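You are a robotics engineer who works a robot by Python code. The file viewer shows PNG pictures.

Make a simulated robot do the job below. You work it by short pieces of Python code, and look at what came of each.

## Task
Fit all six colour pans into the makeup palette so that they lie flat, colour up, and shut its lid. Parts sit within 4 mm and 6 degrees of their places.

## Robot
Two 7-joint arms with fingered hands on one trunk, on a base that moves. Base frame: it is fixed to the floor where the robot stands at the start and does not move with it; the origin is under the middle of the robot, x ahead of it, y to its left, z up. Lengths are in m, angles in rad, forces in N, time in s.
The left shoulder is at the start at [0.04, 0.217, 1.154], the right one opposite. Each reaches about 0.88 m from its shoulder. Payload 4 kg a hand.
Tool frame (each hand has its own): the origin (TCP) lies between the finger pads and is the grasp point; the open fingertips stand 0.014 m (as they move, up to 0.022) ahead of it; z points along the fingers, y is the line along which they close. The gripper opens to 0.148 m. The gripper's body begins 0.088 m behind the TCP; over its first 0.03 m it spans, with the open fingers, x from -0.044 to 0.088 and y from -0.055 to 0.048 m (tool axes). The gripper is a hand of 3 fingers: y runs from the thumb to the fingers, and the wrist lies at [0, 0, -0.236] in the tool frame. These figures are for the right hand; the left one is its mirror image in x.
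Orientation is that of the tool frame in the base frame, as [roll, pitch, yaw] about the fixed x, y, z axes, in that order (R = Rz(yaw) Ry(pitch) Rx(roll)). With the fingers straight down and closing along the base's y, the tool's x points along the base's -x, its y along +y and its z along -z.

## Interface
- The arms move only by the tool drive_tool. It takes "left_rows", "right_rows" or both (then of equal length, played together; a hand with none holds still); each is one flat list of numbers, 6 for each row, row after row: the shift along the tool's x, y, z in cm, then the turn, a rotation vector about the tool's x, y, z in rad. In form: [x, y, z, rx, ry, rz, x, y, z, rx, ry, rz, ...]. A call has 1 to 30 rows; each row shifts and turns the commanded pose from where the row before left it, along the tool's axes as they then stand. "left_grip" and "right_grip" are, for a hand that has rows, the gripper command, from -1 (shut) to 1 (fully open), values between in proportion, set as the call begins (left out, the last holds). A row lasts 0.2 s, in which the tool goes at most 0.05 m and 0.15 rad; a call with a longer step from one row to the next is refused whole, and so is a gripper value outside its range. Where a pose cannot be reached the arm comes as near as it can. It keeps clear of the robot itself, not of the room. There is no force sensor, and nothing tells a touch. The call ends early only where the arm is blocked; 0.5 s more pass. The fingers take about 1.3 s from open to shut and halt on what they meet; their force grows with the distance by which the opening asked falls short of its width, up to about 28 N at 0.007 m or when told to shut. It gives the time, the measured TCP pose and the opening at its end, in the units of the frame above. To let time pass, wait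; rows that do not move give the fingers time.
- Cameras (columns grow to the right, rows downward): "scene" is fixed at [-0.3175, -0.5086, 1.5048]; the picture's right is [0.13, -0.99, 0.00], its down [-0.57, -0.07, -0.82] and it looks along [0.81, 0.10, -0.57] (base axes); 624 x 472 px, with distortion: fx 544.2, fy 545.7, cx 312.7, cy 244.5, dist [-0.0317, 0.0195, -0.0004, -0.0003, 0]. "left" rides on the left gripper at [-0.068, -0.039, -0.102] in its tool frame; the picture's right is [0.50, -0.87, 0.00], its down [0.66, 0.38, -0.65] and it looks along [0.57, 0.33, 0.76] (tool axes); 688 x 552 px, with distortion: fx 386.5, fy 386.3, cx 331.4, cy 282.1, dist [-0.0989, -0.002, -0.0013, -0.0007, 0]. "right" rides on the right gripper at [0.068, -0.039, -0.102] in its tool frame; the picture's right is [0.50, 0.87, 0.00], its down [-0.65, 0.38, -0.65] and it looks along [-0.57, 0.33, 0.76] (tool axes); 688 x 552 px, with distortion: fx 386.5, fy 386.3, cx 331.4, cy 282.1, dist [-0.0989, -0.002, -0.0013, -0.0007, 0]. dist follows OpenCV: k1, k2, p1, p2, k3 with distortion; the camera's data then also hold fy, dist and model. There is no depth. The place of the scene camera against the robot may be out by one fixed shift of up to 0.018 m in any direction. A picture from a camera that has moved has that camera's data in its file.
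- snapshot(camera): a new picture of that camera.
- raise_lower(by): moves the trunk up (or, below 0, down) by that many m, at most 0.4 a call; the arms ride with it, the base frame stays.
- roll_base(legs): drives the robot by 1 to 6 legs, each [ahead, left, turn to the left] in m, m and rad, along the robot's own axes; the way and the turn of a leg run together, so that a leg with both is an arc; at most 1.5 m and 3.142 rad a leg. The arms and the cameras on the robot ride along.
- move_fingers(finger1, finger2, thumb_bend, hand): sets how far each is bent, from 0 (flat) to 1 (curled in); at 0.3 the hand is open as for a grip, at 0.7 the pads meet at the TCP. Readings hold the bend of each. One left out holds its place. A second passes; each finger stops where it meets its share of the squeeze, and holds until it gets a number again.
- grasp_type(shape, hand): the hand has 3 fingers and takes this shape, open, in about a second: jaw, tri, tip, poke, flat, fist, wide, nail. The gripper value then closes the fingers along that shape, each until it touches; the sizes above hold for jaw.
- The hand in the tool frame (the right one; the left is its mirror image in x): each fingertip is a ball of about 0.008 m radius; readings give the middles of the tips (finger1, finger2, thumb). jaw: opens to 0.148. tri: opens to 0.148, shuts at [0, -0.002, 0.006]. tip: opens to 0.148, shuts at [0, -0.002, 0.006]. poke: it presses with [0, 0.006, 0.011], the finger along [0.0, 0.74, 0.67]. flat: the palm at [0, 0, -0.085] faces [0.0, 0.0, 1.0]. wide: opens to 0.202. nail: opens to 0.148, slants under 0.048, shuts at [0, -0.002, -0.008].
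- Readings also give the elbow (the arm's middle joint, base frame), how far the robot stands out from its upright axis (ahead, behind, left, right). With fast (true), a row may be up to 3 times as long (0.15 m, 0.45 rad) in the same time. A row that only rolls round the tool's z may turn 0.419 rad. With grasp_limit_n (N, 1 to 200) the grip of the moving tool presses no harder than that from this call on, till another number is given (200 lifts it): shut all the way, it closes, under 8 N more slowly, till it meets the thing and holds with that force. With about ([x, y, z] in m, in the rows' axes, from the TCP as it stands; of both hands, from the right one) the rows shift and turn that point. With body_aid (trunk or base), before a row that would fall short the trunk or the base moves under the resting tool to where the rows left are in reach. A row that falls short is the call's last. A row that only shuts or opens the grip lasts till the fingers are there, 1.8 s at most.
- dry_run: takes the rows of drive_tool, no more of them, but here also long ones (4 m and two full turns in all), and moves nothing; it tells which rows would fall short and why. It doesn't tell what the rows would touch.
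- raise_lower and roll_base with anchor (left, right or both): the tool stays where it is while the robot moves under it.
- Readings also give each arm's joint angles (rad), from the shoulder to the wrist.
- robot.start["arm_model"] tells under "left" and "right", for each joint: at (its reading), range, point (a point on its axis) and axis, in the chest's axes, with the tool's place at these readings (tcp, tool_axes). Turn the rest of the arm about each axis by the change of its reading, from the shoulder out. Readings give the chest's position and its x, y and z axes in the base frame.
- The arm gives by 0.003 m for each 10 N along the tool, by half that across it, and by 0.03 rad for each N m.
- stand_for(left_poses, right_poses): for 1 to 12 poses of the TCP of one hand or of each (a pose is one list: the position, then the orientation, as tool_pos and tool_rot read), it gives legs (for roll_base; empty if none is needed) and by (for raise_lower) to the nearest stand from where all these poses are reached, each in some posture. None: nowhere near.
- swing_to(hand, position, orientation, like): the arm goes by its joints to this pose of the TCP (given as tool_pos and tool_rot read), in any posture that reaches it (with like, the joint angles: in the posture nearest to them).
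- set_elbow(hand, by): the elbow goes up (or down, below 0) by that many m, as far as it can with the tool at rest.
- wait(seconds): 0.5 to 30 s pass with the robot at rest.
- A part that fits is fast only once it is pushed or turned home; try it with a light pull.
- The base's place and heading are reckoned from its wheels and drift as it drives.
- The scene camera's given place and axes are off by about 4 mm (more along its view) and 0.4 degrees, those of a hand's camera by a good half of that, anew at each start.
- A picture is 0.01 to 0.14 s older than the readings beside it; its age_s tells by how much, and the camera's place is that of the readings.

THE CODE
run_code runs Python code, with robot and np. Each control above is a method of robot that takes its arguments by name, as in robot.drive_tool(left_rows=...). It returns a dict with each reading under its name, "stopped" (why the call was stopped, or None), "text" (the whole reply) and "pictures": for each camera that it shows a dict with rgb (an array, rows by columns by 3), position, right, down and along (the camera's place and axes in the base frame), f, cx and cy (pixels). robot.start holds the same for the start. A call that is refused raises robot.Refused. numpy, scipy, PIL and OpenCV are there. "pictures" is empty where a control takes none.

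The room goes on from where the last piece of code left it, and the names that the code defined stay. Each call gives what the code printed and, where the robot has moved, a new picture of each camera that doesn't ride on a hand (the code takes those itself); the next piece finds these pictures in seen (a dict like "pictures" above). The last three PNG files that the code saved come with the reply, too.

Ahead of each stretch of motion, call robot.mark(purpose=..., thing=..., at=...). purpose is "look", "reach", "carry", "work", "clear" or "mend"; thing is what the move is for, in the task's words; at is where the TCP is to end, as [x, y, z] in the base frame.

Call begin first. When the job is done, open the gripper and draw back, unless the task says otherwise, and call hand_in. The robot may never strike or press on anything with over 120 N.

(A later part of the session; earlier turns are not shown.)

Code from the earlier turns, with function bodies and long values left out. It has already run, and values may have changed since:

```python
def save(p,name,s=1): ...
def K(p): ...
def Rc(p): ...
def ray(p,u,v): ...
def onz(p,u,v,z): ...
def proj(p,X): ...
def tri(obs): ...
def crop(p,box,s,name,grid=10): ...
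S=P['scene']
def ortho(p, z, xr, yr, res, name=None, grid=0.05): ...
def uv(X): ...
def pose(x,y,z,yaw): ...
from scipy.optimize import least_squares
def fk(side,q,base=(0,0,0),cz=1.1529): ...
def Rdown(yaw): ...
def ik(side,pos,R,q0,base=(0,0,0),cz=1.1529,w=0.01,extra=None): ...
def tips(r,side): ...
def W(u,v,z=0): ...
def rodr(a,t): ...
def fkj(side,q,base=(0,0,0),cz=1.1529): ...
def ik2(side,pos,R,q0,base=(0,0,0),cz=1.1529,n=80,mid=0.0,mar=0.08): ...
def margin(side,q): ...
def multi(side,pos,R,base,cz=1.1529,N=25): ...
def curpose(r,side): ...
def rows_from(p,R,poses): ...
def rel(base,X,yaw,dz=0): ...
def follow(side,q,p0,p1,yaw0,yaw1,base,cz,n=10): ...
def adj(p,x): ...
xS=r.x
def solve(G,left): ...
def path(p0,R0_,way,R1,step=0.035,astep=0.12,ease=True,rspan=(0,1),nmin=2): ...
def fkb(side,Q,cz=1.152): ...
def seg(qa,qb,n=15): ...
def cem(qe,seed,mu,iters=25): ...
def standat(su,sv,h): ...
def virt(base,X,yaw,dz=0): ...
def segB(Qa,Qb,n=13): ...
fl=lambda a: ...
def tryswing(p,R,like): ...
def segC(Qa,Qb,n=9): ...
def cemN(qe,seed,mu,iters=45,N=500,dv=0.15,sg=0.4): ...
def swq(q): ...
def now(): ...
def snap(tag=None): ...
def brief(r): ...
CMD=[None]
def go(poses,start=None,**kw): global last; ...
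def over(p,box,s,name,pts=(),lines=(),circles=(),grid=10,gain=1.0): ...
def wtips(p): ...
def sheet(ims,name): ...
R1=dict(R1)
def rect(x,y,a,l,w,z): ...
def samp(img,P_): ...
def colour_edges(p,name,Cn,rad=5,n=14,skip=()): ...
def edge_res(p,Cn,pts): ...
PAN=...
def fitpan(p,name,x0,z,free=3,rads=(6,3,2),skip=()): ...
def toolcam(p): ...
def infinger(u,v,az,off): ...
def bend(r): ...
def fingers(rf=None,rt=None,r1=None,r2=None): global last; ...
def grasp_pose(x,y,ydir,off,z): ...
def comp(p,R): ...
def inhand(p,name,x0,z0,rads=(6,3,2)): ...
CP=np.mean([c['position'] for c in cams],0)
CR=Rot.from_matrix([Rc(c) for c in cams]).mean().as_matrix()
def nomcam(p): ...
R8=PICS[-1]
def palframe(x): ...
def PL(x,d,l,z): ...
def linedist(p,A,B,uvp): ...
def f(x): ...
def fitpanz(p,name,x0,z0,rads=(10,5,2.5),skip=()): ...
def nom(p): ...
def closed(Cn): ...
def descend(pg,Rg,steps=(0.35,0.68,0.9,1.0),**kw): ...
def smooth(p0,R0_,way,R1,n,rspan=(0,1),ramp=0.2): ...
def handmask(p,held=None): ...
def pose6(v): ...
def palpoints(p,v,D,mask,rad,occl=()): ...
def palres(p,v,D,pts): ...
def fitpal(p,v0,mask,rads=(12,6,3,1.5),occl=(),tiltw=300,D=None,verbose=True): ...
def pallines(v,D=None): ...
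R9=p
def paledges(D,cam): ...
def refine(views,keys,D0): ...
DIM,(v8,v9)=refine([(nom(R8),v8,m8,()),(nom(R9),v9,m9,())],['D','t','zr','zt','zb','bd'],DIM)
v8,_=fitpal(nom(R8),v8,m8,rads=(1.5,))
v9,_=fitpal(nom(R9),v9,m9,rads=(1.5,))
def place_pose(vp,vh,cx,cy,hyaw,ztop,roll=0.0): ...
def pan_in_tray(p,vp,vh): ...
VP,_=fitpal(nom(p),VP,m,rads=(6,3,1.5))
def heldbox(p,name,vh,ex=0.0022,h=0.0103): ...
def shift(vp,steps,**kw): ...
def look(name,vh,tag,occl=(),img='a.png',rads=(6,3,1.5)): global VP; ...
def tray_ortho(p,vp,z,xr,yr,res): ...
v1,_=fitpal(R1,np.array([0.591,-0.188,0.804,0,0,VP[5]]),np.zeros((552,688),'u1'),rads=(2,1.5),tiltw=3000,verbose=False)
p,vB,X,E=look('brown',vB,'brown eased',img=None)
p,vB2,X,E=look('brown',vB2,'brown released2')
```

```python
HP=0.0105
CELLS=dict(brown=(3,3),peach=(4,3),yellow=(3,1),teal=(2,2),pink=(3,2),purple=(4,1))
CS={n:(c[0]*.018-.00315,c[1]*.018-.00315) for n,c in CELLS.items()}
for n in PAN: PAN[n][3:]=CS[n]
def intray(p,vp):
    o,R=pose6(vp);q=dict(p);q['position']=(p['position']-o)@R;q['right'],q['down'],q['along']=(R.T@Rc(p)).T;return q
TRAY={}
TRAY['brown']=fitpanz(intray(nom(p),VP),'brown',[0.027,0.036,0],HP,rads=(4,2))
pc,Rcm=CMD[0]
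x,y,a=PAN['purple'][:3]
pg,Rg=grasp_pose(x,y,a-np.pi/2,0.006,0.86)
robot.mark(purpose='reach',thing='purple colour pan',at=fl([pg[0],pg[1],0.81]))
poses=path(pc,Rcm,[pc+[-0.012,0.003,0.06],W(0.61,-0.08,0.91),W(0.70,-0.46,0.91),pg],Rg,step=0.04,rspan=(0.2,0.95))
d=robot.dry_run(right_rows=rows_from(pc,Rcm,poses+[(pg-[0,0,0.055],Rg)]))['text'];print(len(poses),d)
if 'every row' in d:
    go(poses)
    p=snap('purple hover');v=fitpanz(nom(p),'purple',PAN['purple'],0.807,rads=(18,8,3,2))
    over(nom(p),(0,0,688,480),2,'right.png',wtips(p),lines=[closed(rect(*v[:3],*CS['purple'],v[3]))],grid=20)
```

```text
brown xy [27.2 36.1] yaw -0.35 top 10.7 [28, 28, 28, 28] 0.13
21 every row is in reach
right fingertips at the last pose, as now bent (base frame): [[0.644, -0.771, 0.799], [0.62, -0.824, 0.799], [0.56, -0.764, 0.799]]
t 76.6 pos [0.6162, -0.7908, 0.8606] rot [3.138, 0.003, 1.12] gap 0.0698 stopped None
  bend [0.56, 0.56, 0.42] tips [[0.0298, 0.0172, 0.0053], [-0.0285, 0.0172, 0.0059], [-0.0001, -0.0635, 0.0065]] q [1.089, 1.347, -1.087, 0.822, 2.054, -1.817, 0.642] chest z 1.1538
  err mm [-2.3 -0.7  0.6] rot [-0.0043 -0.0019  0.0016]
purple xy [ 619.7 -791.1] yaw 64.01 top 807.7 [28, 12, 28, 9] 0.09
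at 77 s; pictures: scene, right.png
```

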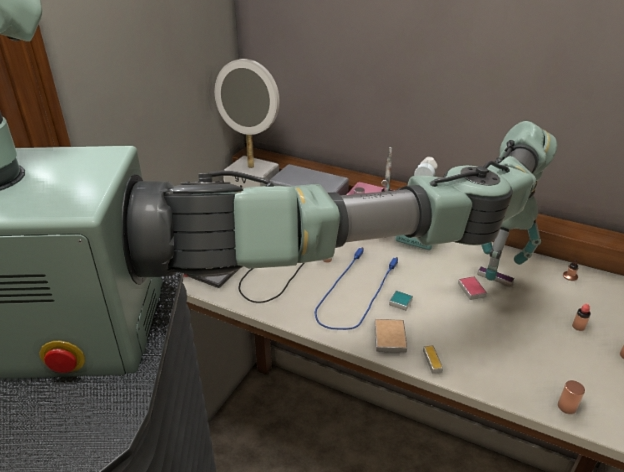

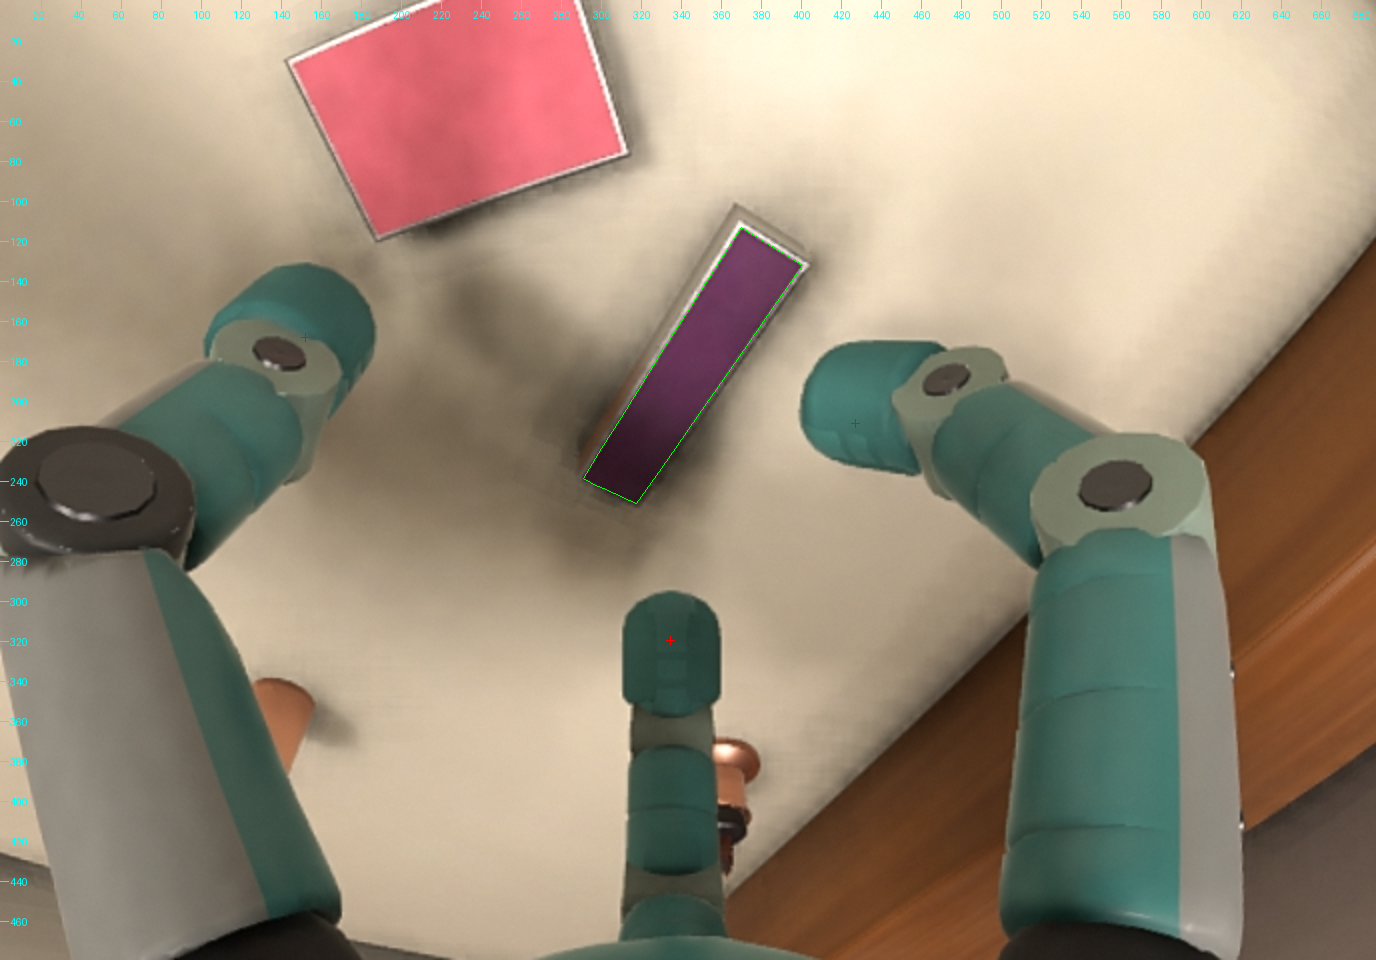

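```python
PAN['purple'][:3]=v[:3];vU0=v
last=robot.grasp_type(shape='nail',hand='right');brief(last)
pg,Rg=grasp_pose(v[0],v[1],v[2]-np.pi/2,0.006,v[3]+0.027)
descend(pg,Rg,steps=(0.2,0.45,0.7,0.9,1.0,1.0),right_grip=-0.45)
p=snap('purple near');v=fitpanz(nom(p),'purple',v,v[3],rads=(8,3,2))
over(nom(p),(120,100,600,400),3,'right.png',wtips(p),circles=[(t,0.008) for t in wtips(p)],grid=20,gain=1.3)
```

```text
t 77.5 pos [0.6163, -0.7905, 0.8606] rot [3.138, 0.003, 1.12] gap 0.1402 stopped None
  bend [0.31, 0.31, 0.32] tips [[0.0702, 0.0397, 0.0059], [-0.0695, 0.0401, 0.0071], [-0.001, -0.0814, 0.0066]] q [1.089, 1.347, -1.086, 0.822, 2.054, -1.819, 0.644] chest z 1.1538
t 79.5 pos [0.626, -0.7946, 0.8352] rot [-3.137, 0.002, 1.121] gap 0.0521 stopped None
  bend [0.63, 0.61, 0.44] tips [[0.0248, 0.0146, -0.0086], [-0.0277, 0.0153, -0.0056], [-0.0006, -0.0327, -0.0061]] q [1.08, 1.264, -1.075, 0.661, 2.014, -1.777, 0.539] chest z 1.1538
  err mm [-1.3 -1.3  1.1] rot [-0.0041  0.0031  0.0054]
purple xy [ 620.6 -790.6] yaw 63.98 top 808.2 [28, 14, 24, 11] 0.07
at 80 s; pictures: scene, right.png
```

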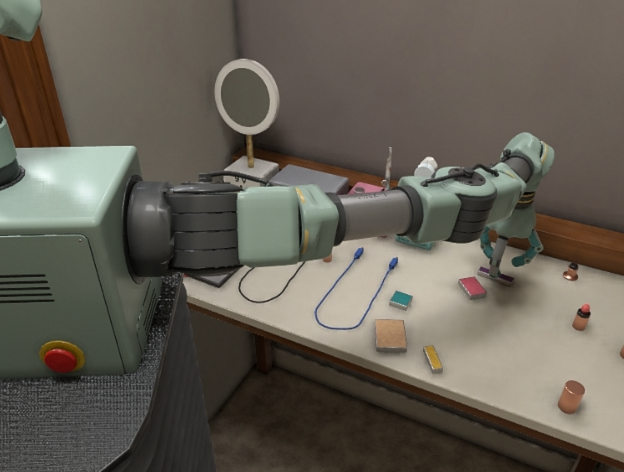

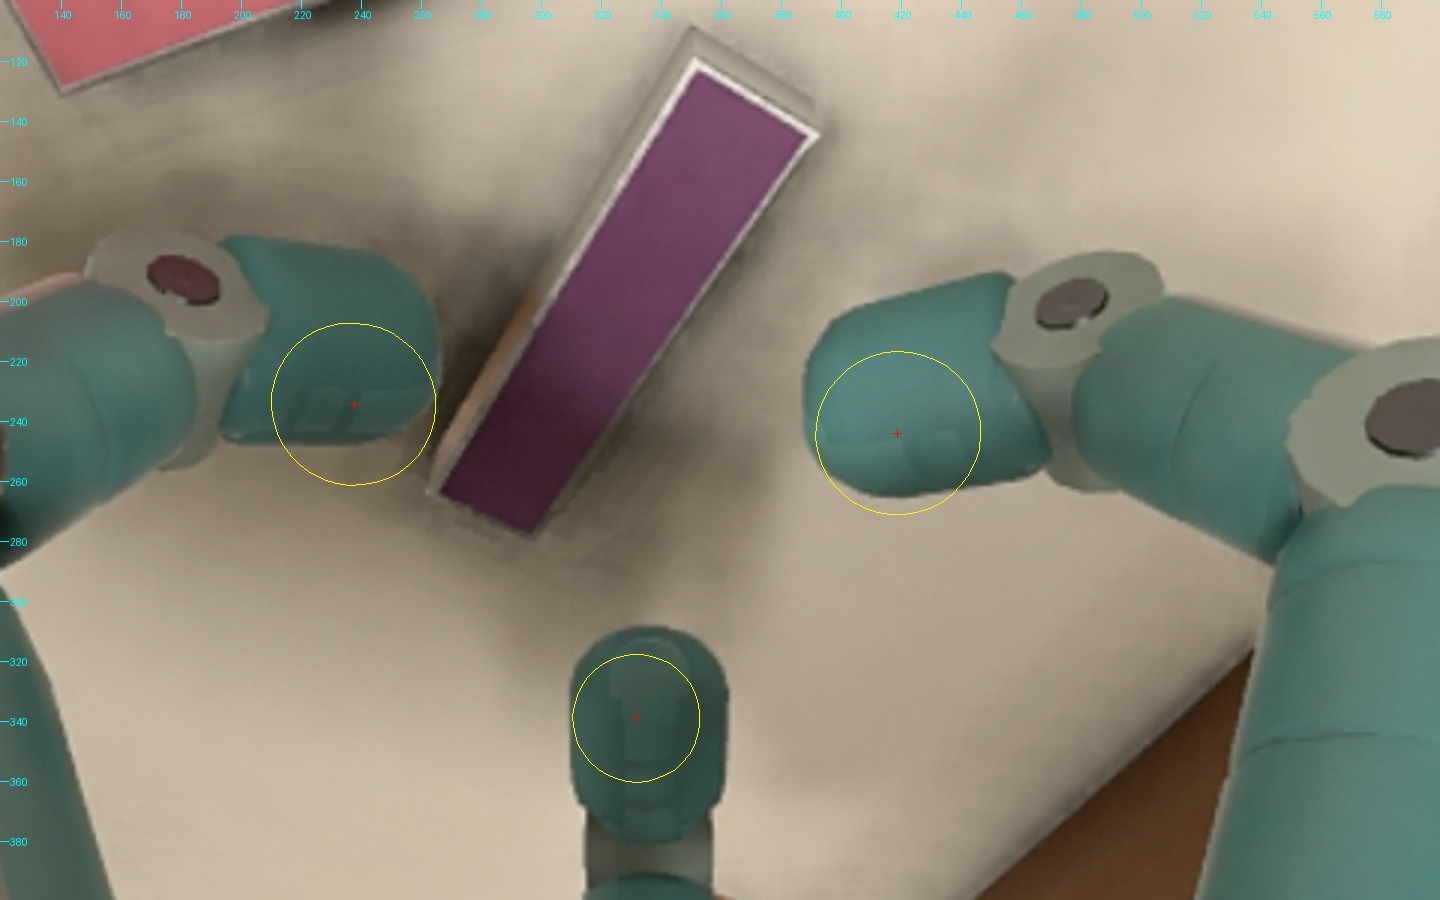

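```python
p=snap('purple near2')
TC=dict(p);TC['position']=CP;TC['right'],TC['down'],TC['along']=CR.T
a30,a90=np.radians(30),np.radians(-90)
print('nail f1 joint',infinger(477,201,a30,0.0095),'axis',infinger(440,228,a30,0),infinger(415,233,a30,0),'end',infinger(387,235,a30,0))
print('nail th joint',infinger(181,192.5,a90,0.0095),'axis',infinger(210,213,a90,0),infinger(240,215,a90,0),'end',infinger(266,218,a90,0))
print('jaw f1 joint',infinger(461.5,193.5,a30,0.0095),'axis',infinger(440,207,a30,0),infinger(415,205.5,a30,0),'end',infinger(390,207,a30,0))
over(nom(p),(120,100,600,400),3,'right.png',grid=20,gain=1.6)
crop(seen['scene'],(465,215,555,300),10,'a.png')
```

```text
nail f1 joint [ 0.0477 -0.0148] axis [ 0.0362 -0.0059] [ 0.0287 -0.003 ] end [0.0199 0.0024]
nail th joint [ 0.0509 -0.0133] axis [ 0.0424 -0.0027] [0.034  0.0031] end [0.0258 0.0079]
jaw f1 joint [ 0.0452 -0.0085] axis [0.0385 0.0044] [0.0313 0.0115] end [0.0229 0.0177]
at 80 s; pictures: right.png, a.png
```

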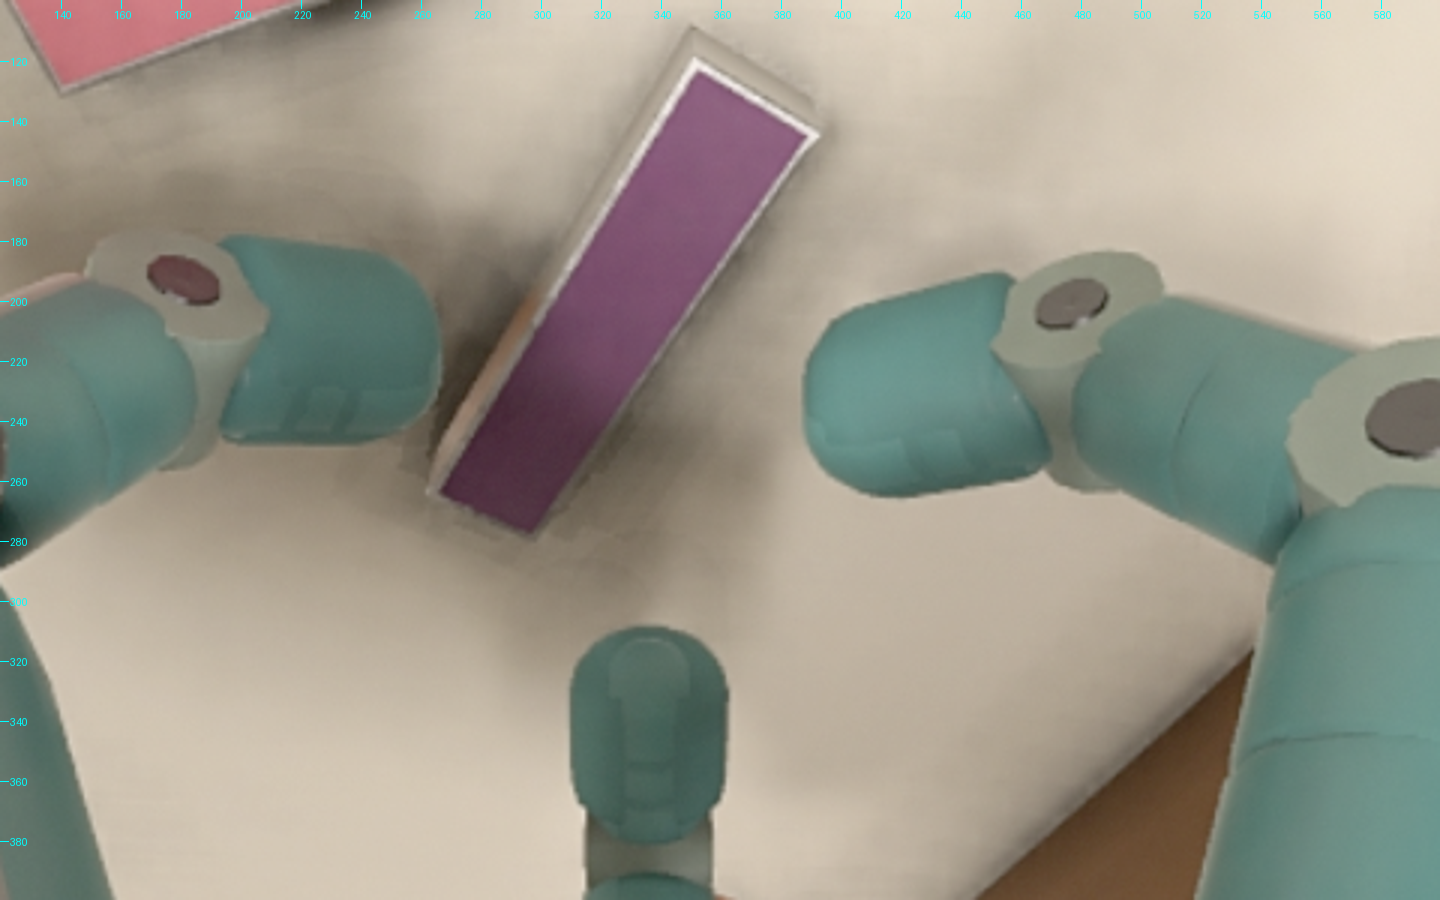

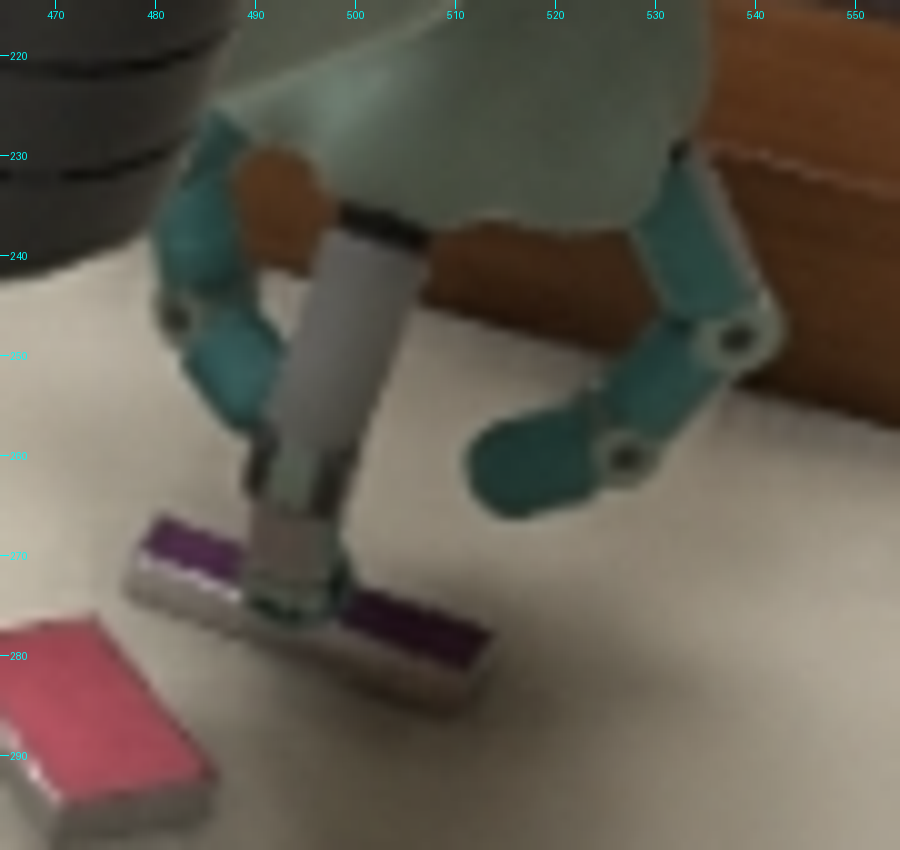

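```python
pg,Rg=grasp_pose(v[0],v[1],v[2]-np.pi/2,0.0055,v[3]-0.0025)
robot.mark(purpose='reach',thing='purple colour pan',at=fl(pg))
descend(pg,Rg,steps=(0.3,0.6,0.85,1.0))
p=snap('purple down');vv=inhand(p,'purple',[0,-0.0055,0],0.0025,rads=(10,5,3,2))
over(nom(p),(120,100,600,400),3,'right.png',wtips(p),grid=20,gain=1.3)
```

```text
t 81.1 pos [0.625, -0.7939, 0.8059] rot [3.14, -0.003, 1.112] gap 0.0392 stopped None
  bend [0.63, 0.63, 0.52] tips [[0.0236, 0.014, -0.0079], [-0.0244, 0.014, -0.0086], [0.0003, -0.0279, -0.0074]] q [1.016, 1.23, -1.068, 0.611, 2.005, -1.688, 0.48] chest z 1.1538
  err mm [-1.8 -2.1  1.4] rot [-0.0021  0.0003  0.0007]
purple in hand [-0.33 -6.46  2.13] [-0.1  -0.44  0.15] 85 0.07
at 81 s; pictures: scene, right.png
```

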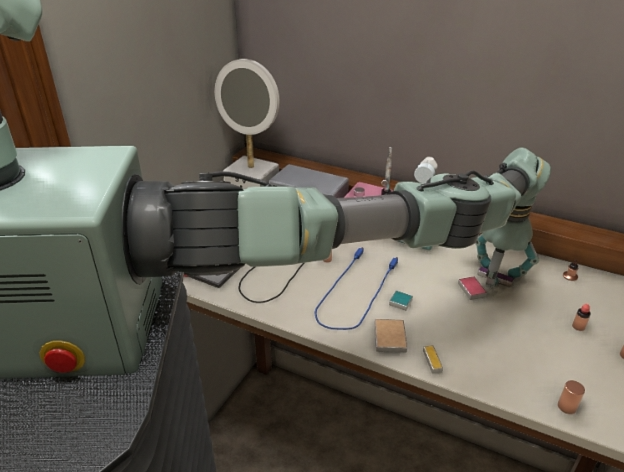

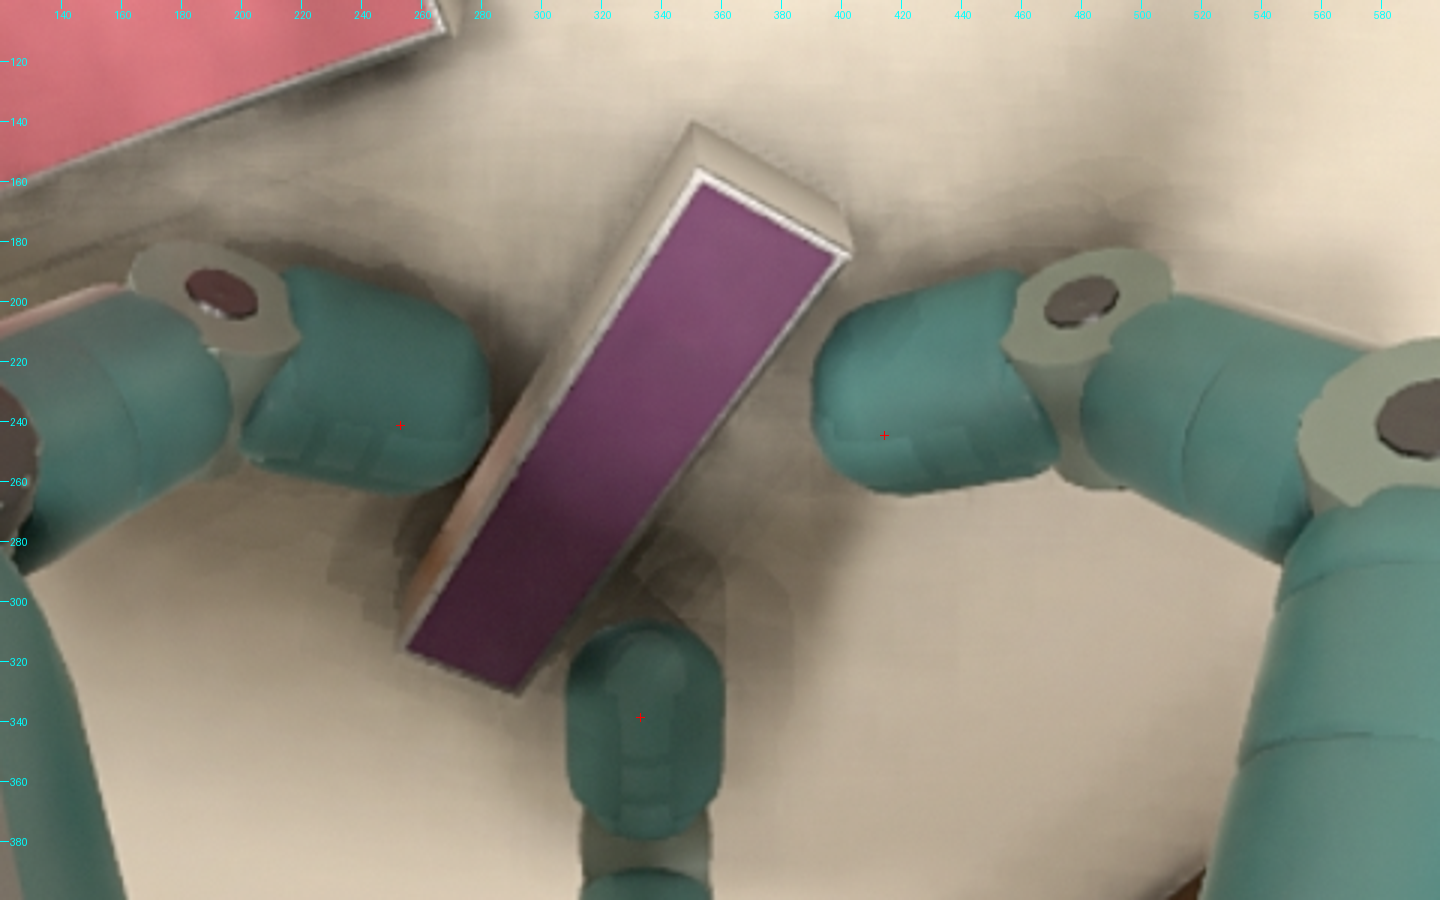

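```python
pc,Rcm=CMD[0]
go([(pc+[0,0,-0.0025],Rcm)])
p=snap('purple down2');vv=inhand(p,'purple',vv,None)
go([CMD[0]],right_grip=-1,grasp_limit_n=8)
p=snap('purple closed');over(nom(p),(120,100,600,400),2,'a.png',wtips(p),grid=20,gain=1.3)
vU=inhand(p,'purple',vv,None,rads=(10,5,3,2))
```

```text
t 81.7 pos [0.6251, -0.793, 0.8003] rot [3.14, -0.003, 1.112] gap 0.0392 stopped None
  bend [0.63, 0.63, 0.52] tips [[0.0236, 0.014, -0.0079], [-0.0244, 0.014, -0.0086], [0.0003, -0.0279, -0.0074]] q [1.009, 1.229, -1.066, 0.611, 2.005, -1.679, 0.478] chest z 1.1538
  err mm [-1.7 -1.2 -1.7] rot [-0.0021  0.0003  0.0007]
purple in hand [ 0.12 -6.17  5.24] [-0.02 -0.25  0.12] 86 0.06
t 83.2 pos [0.6251, -0.7929, 0.8001] rot [3.14, -0.003, 1.112] gap 0.0222 stopped None
  bend [0.72, 0.72, 0.56] tips [[0.0131, 0.0093, -0.0103], [-0.0131, 0.0088, -0.0084], [-0.0001, -0.0212, -0.008]] q [1.007, 1.229, -1.066, 0.611, 2.005, -1.679, 0.478] chest z 1.1538
  err mm [-1.7 -1.1 -1.9] rot [-0.0021  0.0003  0.0007]
purple in hand [-0.15 -5.12  6.39] [-1.07 -1.24 -0.3 ] 84 0.12
at 83 s; pictures: scene, a.png
```

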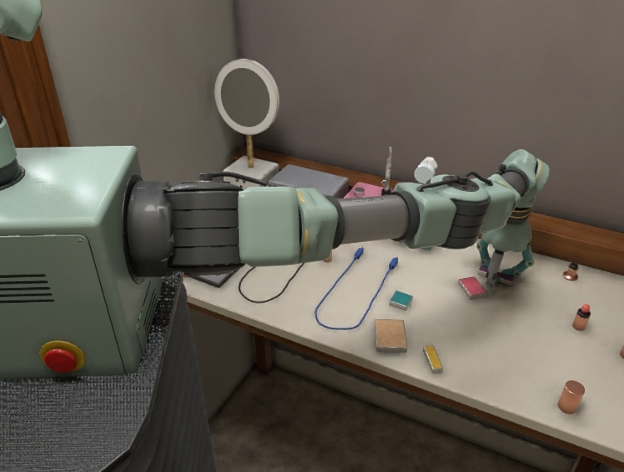

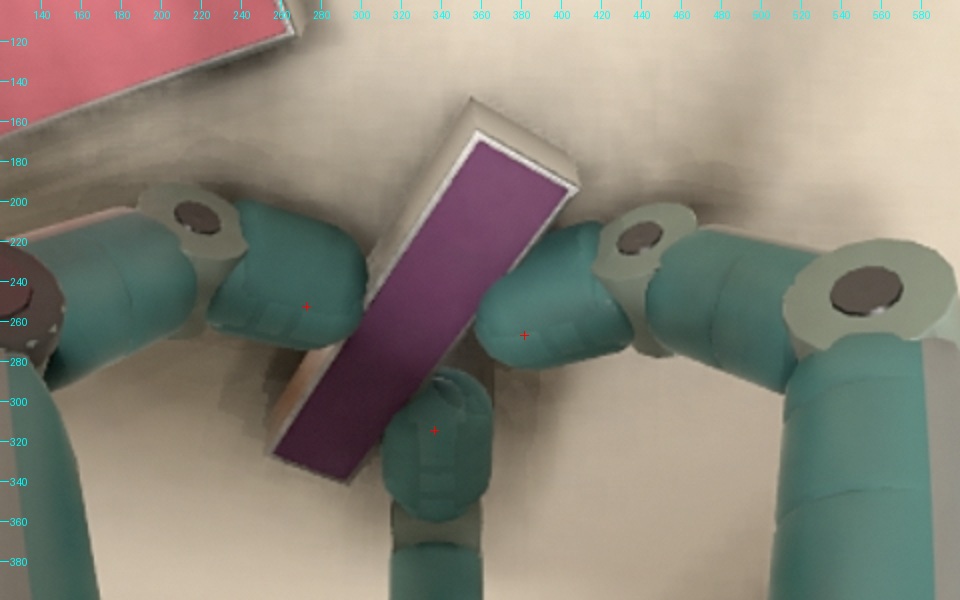

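```python
robot.mark(purpose='carry',thing='purple colour pan',at=fl(PL(np.r_[VP[:2],VP[5]],0.0,-0.049,0.808)))
pc,Rcm=CMD[0]
go([(pc+[0,0,dz],Rcm) for dz in (0.004,0.011,0.019,0.027)])
p=snap('purple lifted');over(nom(p),(120,100,600,400),2,'a.png',wtips(p),grid=20,gain=1.3)
vU=inhand(p,'purple',vU,None,rads=(10,5,3,2))
```

```text
t 84.6 pos [0.6244, -0.7921, 0.8293] rot [3.14, -0.003, 1.112] gap 0.0201 stopped None
  bend [0.72, 0.72, 0.56] tips [[0.0112, 0.0078, -0.0087], [-0.0116, 0.0079, -0.0094], [-0.0001, -0.0212, -0.008]] q [1.045, 1.274, -1.059, 0.689, 2.016, -1.751, 0.55] chest z 1.1538
  err mm [-2.4 -0.3  0.3] rot [-0.0021  0.0003  0.0007]
purple in hand [ 0.14 -5.5   5.95] [-1.43 -0.5  -0.96] 81 0.09
at 85 s; pictures: scene, a.png
```

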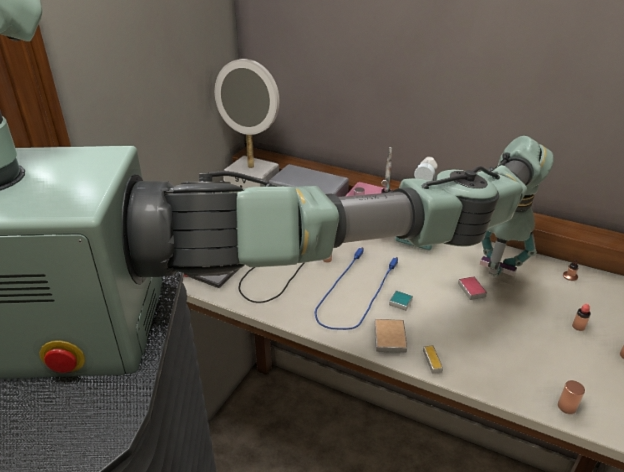

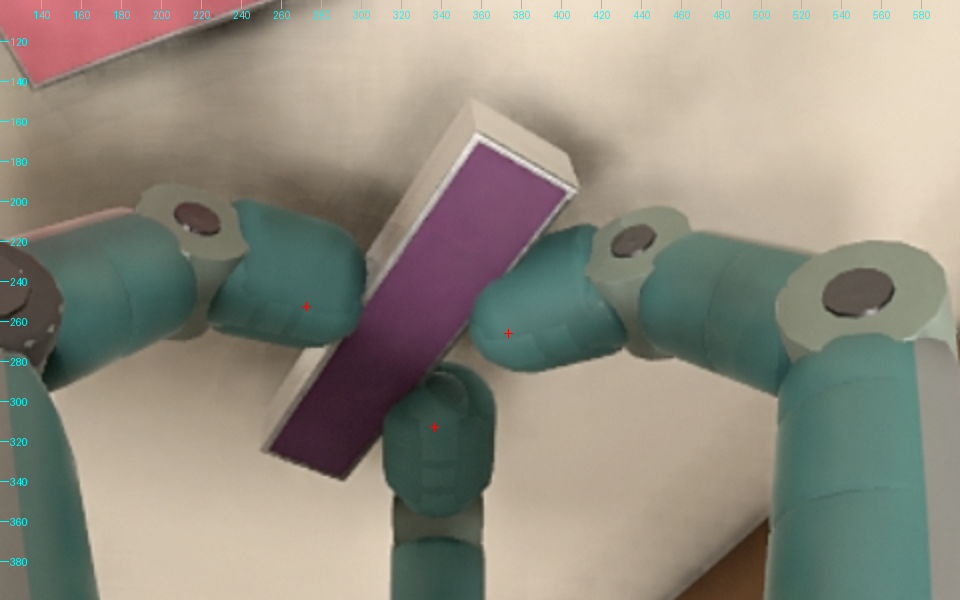

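```python
pc,Rcm=CMD[0]
ROLL=np.radians(-9)
pg,Rg=place_pose(VP,vU,-0.003,-0.050,0,0.036,roll=ROLL)
pg=pg+[0.004,0,0.003]
poses=smooth(pc,Rcm,[pc+[-0.04,0.03,0.02],W(0.60,-0.36,0.85),pg+[-0.025,-0.06,0.008],pg],Rg,30,rspan=(0.05,0.9))
d=robot.dry_run(right_rows=rows_from(pc,Rcm,poses))['text'];print(len(poses),d)
def panhull(name,v,ex=0.004): 
    return np.r_[rect(*v[:3],CS[name][0]+ex,CS[name][1]+ex,HP+.001),rect(*v[:3],CS[name][0]+ex,CS[name][1]+ex,0)]
def occl(): return [panhull(n,v) for n,v in TRAY.items()]
if 'every row' in d:
    go(poses)
    p=snap('purple over');save(p,'right.png',2)
    p,vU,X,E=look('purple',vU,'purple over',occl(),rads=(14,8,3,1.5))
```

```text
30 every row is in reach
right fingertips at the last pose, as now bent (base frame): [[0.569, -0.214, 0.838], [0.591, -0.223, 0.838], [0.57, -0.246, 0.841]]
t 92.0 pos [0.5769, -0.2282, 0.8308] rot [-2.982, 0.003, 2.799] gap 0.0201 stopped None
  bend [0.72, 0.72, 0.56] tips [[0.0113, 0.0082, -0.0091], [-0.0127, 0.0084, -0.0101], [-0.0001, -0.0212, -0.008]] q [1.196, 0.621, -1.361, 1.972, 2.166, -2.309, 1.1] chest z 1.1548
  err mm [-3.5 -1.2 -2.4] rot [-0.0034 -0.002   0.0051]
purple in hand [ 0.28 -5.57  5.54] [-2.39 -1.16 -0.38] 83 0.19
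palette [ 595.4 -188.3  802.6] [ -0.52  -0.1  -20.85] {'blockf': (1, -0.88), 'blockt': (1, -0.39), 'fronto': (47, -0.01), 'leftf': (6, 0.43), 'lefto': (5, -0.14), 'leftt': (6, -0.17), 'righto': (30, 0.02)} 0.06
held pan in tray [ -2.7 -48.5  34.6] [-11.53  -1.38   1.03]
at 92 s; pictures: scene, right.png, a.png
```

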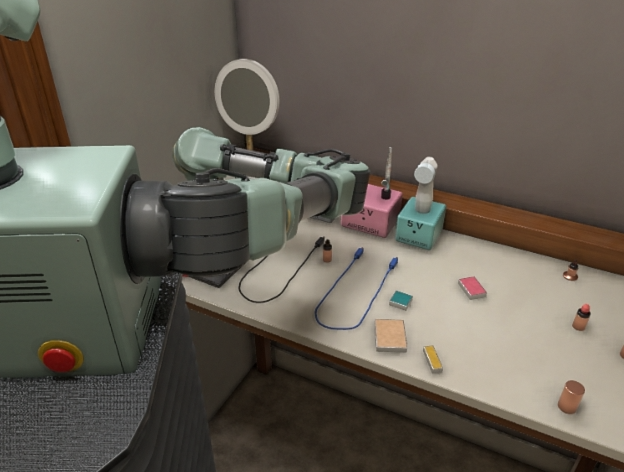

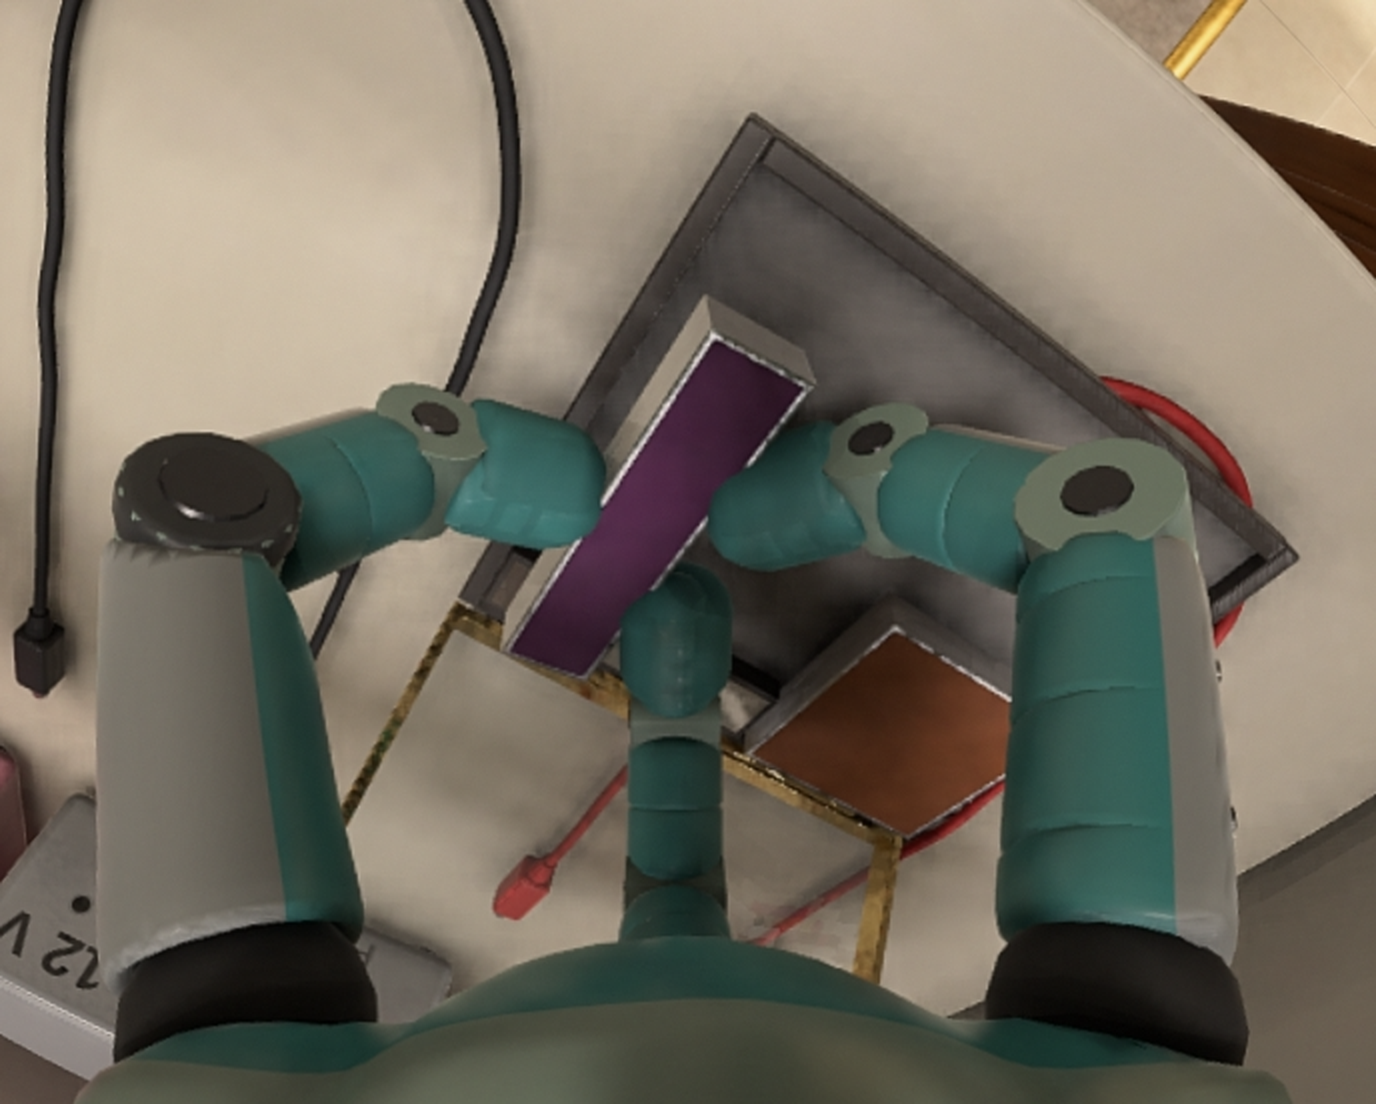

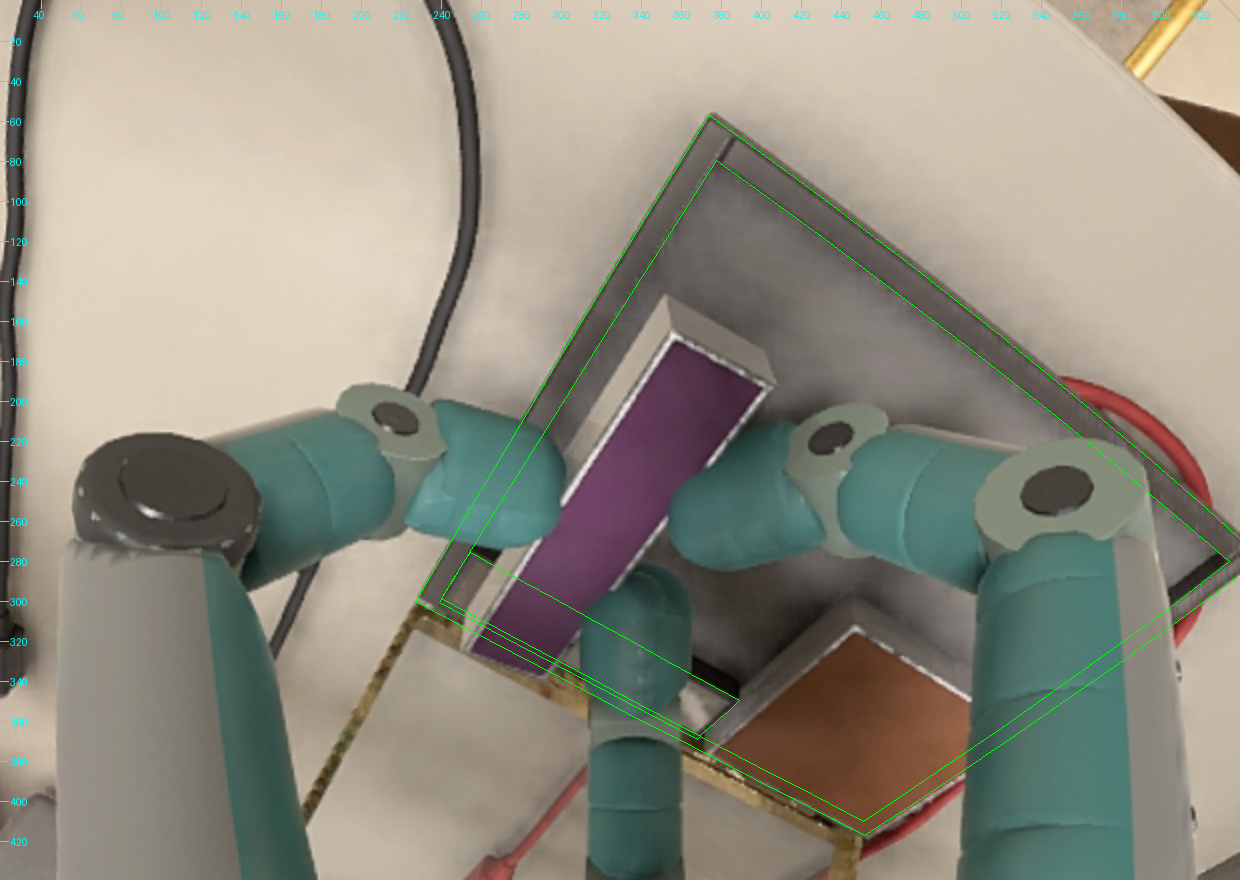

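```python
def fitpal2(p,v0,mask,rads=(10,5,3,1.5),tiltw=300,verbose=True):
    v=np.array(v0,float);vt=np.r_[v0[:3],np.radians(-0.55),np.radians(-0.08),v0[5]]
    for rad in rads:
        pts=palpoints(p,v,DIM,mask,rad,occl());o,R=pose6(v);cp={}
        for n,w in TRAY.items():
            e=[(k,u) for k,u in colour_edges(p,n,rect(*w[:3],*CS[n],HP)@R.T+o,max(rad,2)) if not mask[int(u[1]),int(u[0])]]
            if len(e)>3:cp[n]=e
        def f(x):
            o,R=pose6(x)
            return np.concatenate([palres(p,x,DIM,pts)]+[edge_res(p,rect(*TRAY[n][:3],*CS[n],HP)@R.T+o,e) for n,e in cp.items()]+[(x[3:5]-vt[3:5])*tiltw,(x[:3]-v0[:3])*100])
        r=least_squares(f,v,loss='soft_l1',f_scale=0.3,x_scale=[1e-3]*3+[.01]*3);v=r.x
    ks=[k for k,u in pts];rr=r.fun[:len(pts)];i=len(pts);s={}
    for n,e in cp.items(): s[n]=(len(e),float(np.median(np.abs(r.fun[i:i+len(e)])).round(2)));i+=len(e)
    if verbose:print('palette',(v[:3]*1000).round(1),np.degrees(v[3:]).round(2),{k:(ks.count(k),float(np.median(rr[np.array(ks)==k]).round(2))) for k in sorted(set(ks))},s)
    return v
def look(name,vh,tag,img='a.png',rads=(6,3,1.5),box=(20,0,660,440)):
    global VP
    p=snap(tag);vh=inhand(p,name,vh,None,rads=(8,4,2));m=handmask(p,(name,vh))
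    VP=fitpal2(nom(p),VP,m,rads=rads);X,E=pan_in_tray(p,VP,vh)
    if img:over(nom(p),box,2,img,lines=pallines(VP),grid=20,gain=1.3)
    return p,vh,X,E
p,vU,X,E=look('purple',vU,'purple over',img=None)
pg,Rg=place_pose(VP,vU,0.0,-0.0513,0,0.0180,roll=ROLL)
descend(pg,Rg,steps=(0.3,0.65,0.9,1.0))
p,vU,X,E=look('purple',vU,'purple pre')
```

```text
purple in hand [ 0.24 -5.59  5.6 ] [-2.55 -1.06 -0.36] 83 0.15
palette [ 595.3 -188.   803. ] [ -0.98  -0.02 -20.63] {'blockt': (1, -0.5), 'fronto': (44, -0.2), 'leftf': (6, 0.49), 'lefto': (5, -0.23), 'leftt': (6, -0.19), 'righto': (30, 0.2)} {'brown': (59, 0.38)}
held pan in tray [ -2.8 -48.7  34.2] [-11.7   -1.27   0.82]
t 93.2 pos [0.5784, -0.2308, 0.8143] rot [-2.975, -0.005, 2.79] gap 0.0201 stopped None
  bend [0.72, 0.72, 0.56] tips [[0.0113, 0.0082, -0.0091], [-0.0127, 0.0084, -0.0101], [-0.0001, -0.0212, -0.008]] q [1.155, 0.623, -1.353, 1.944, 2.124, -2.295, 1.065] chest z 1.1548
  err mm [-3.7 -0.4 -2.7] rot [-0.0106  0.006   0.0074]
purple in hand [ 0.19 -5.6   5.63] [-2.56 -0.99 -0.32] 82 0.13
palette [ 594.9 -187.1  802.4] [ -1.62   0.07 -20.85] {'blockt': (3, 2.09), 'fronto': (47, -0.03), 'leftf': (11, 0.49), 'lefto': (6, -0.06), 'leftt': (11, -0.52), 'righto': (32, 0.14)} {'brown': (58, 0.4)}
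held pan in tray [  0.4 -51.3  18.4] [-12.1   -0.75   0.56]
at 93 s; pictures: scene, a.png
```

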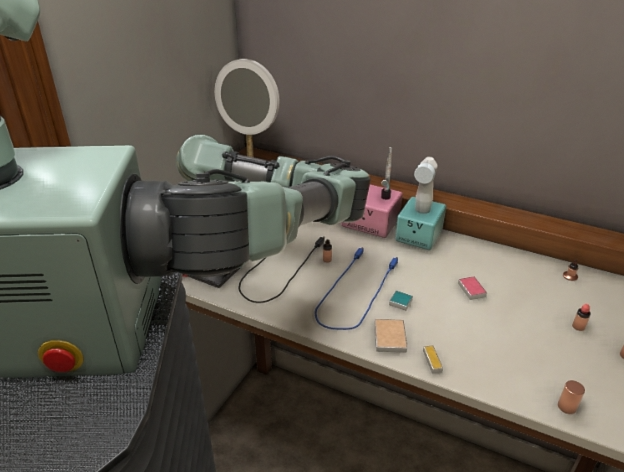

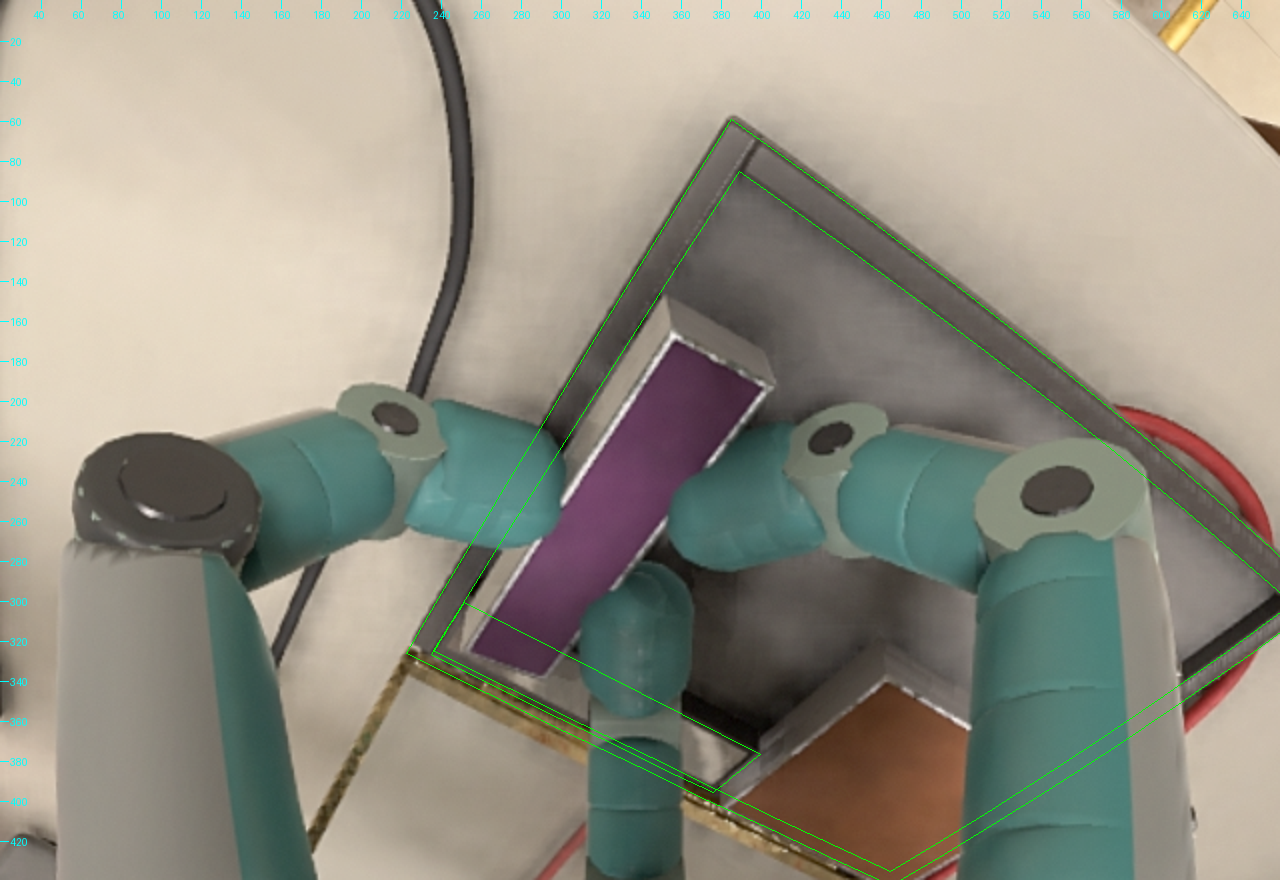

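```python
a=over(nom(p),(335,45,445,165),7,None,gain=1.9);b=over(nom(p),(335,45,445,165),7,None,lines=pallines(VP),gain=1.9);sheet([a,b],'a.png')
a=over(nom(p),(215,265,320,365),7,None,gain=1.9);b=over(nom(p),(215,265,320,365),7,None,lines=pallines(VP)+[(x,'red') for x in heldbox(p,'purple',vU,h=HP)],gain=1.9);sheet([a,b],'b.png')
a=over(nom(p),(350,310,480,430),6,None,gain=1.9);b=over(nom(p),(350,310,480,430),6,None,lines=pallines(VP),gain=1.9);sheet([a,b],'c.png')
```

```text
at 93 s; pictures: a.png, b.png, c.png
```

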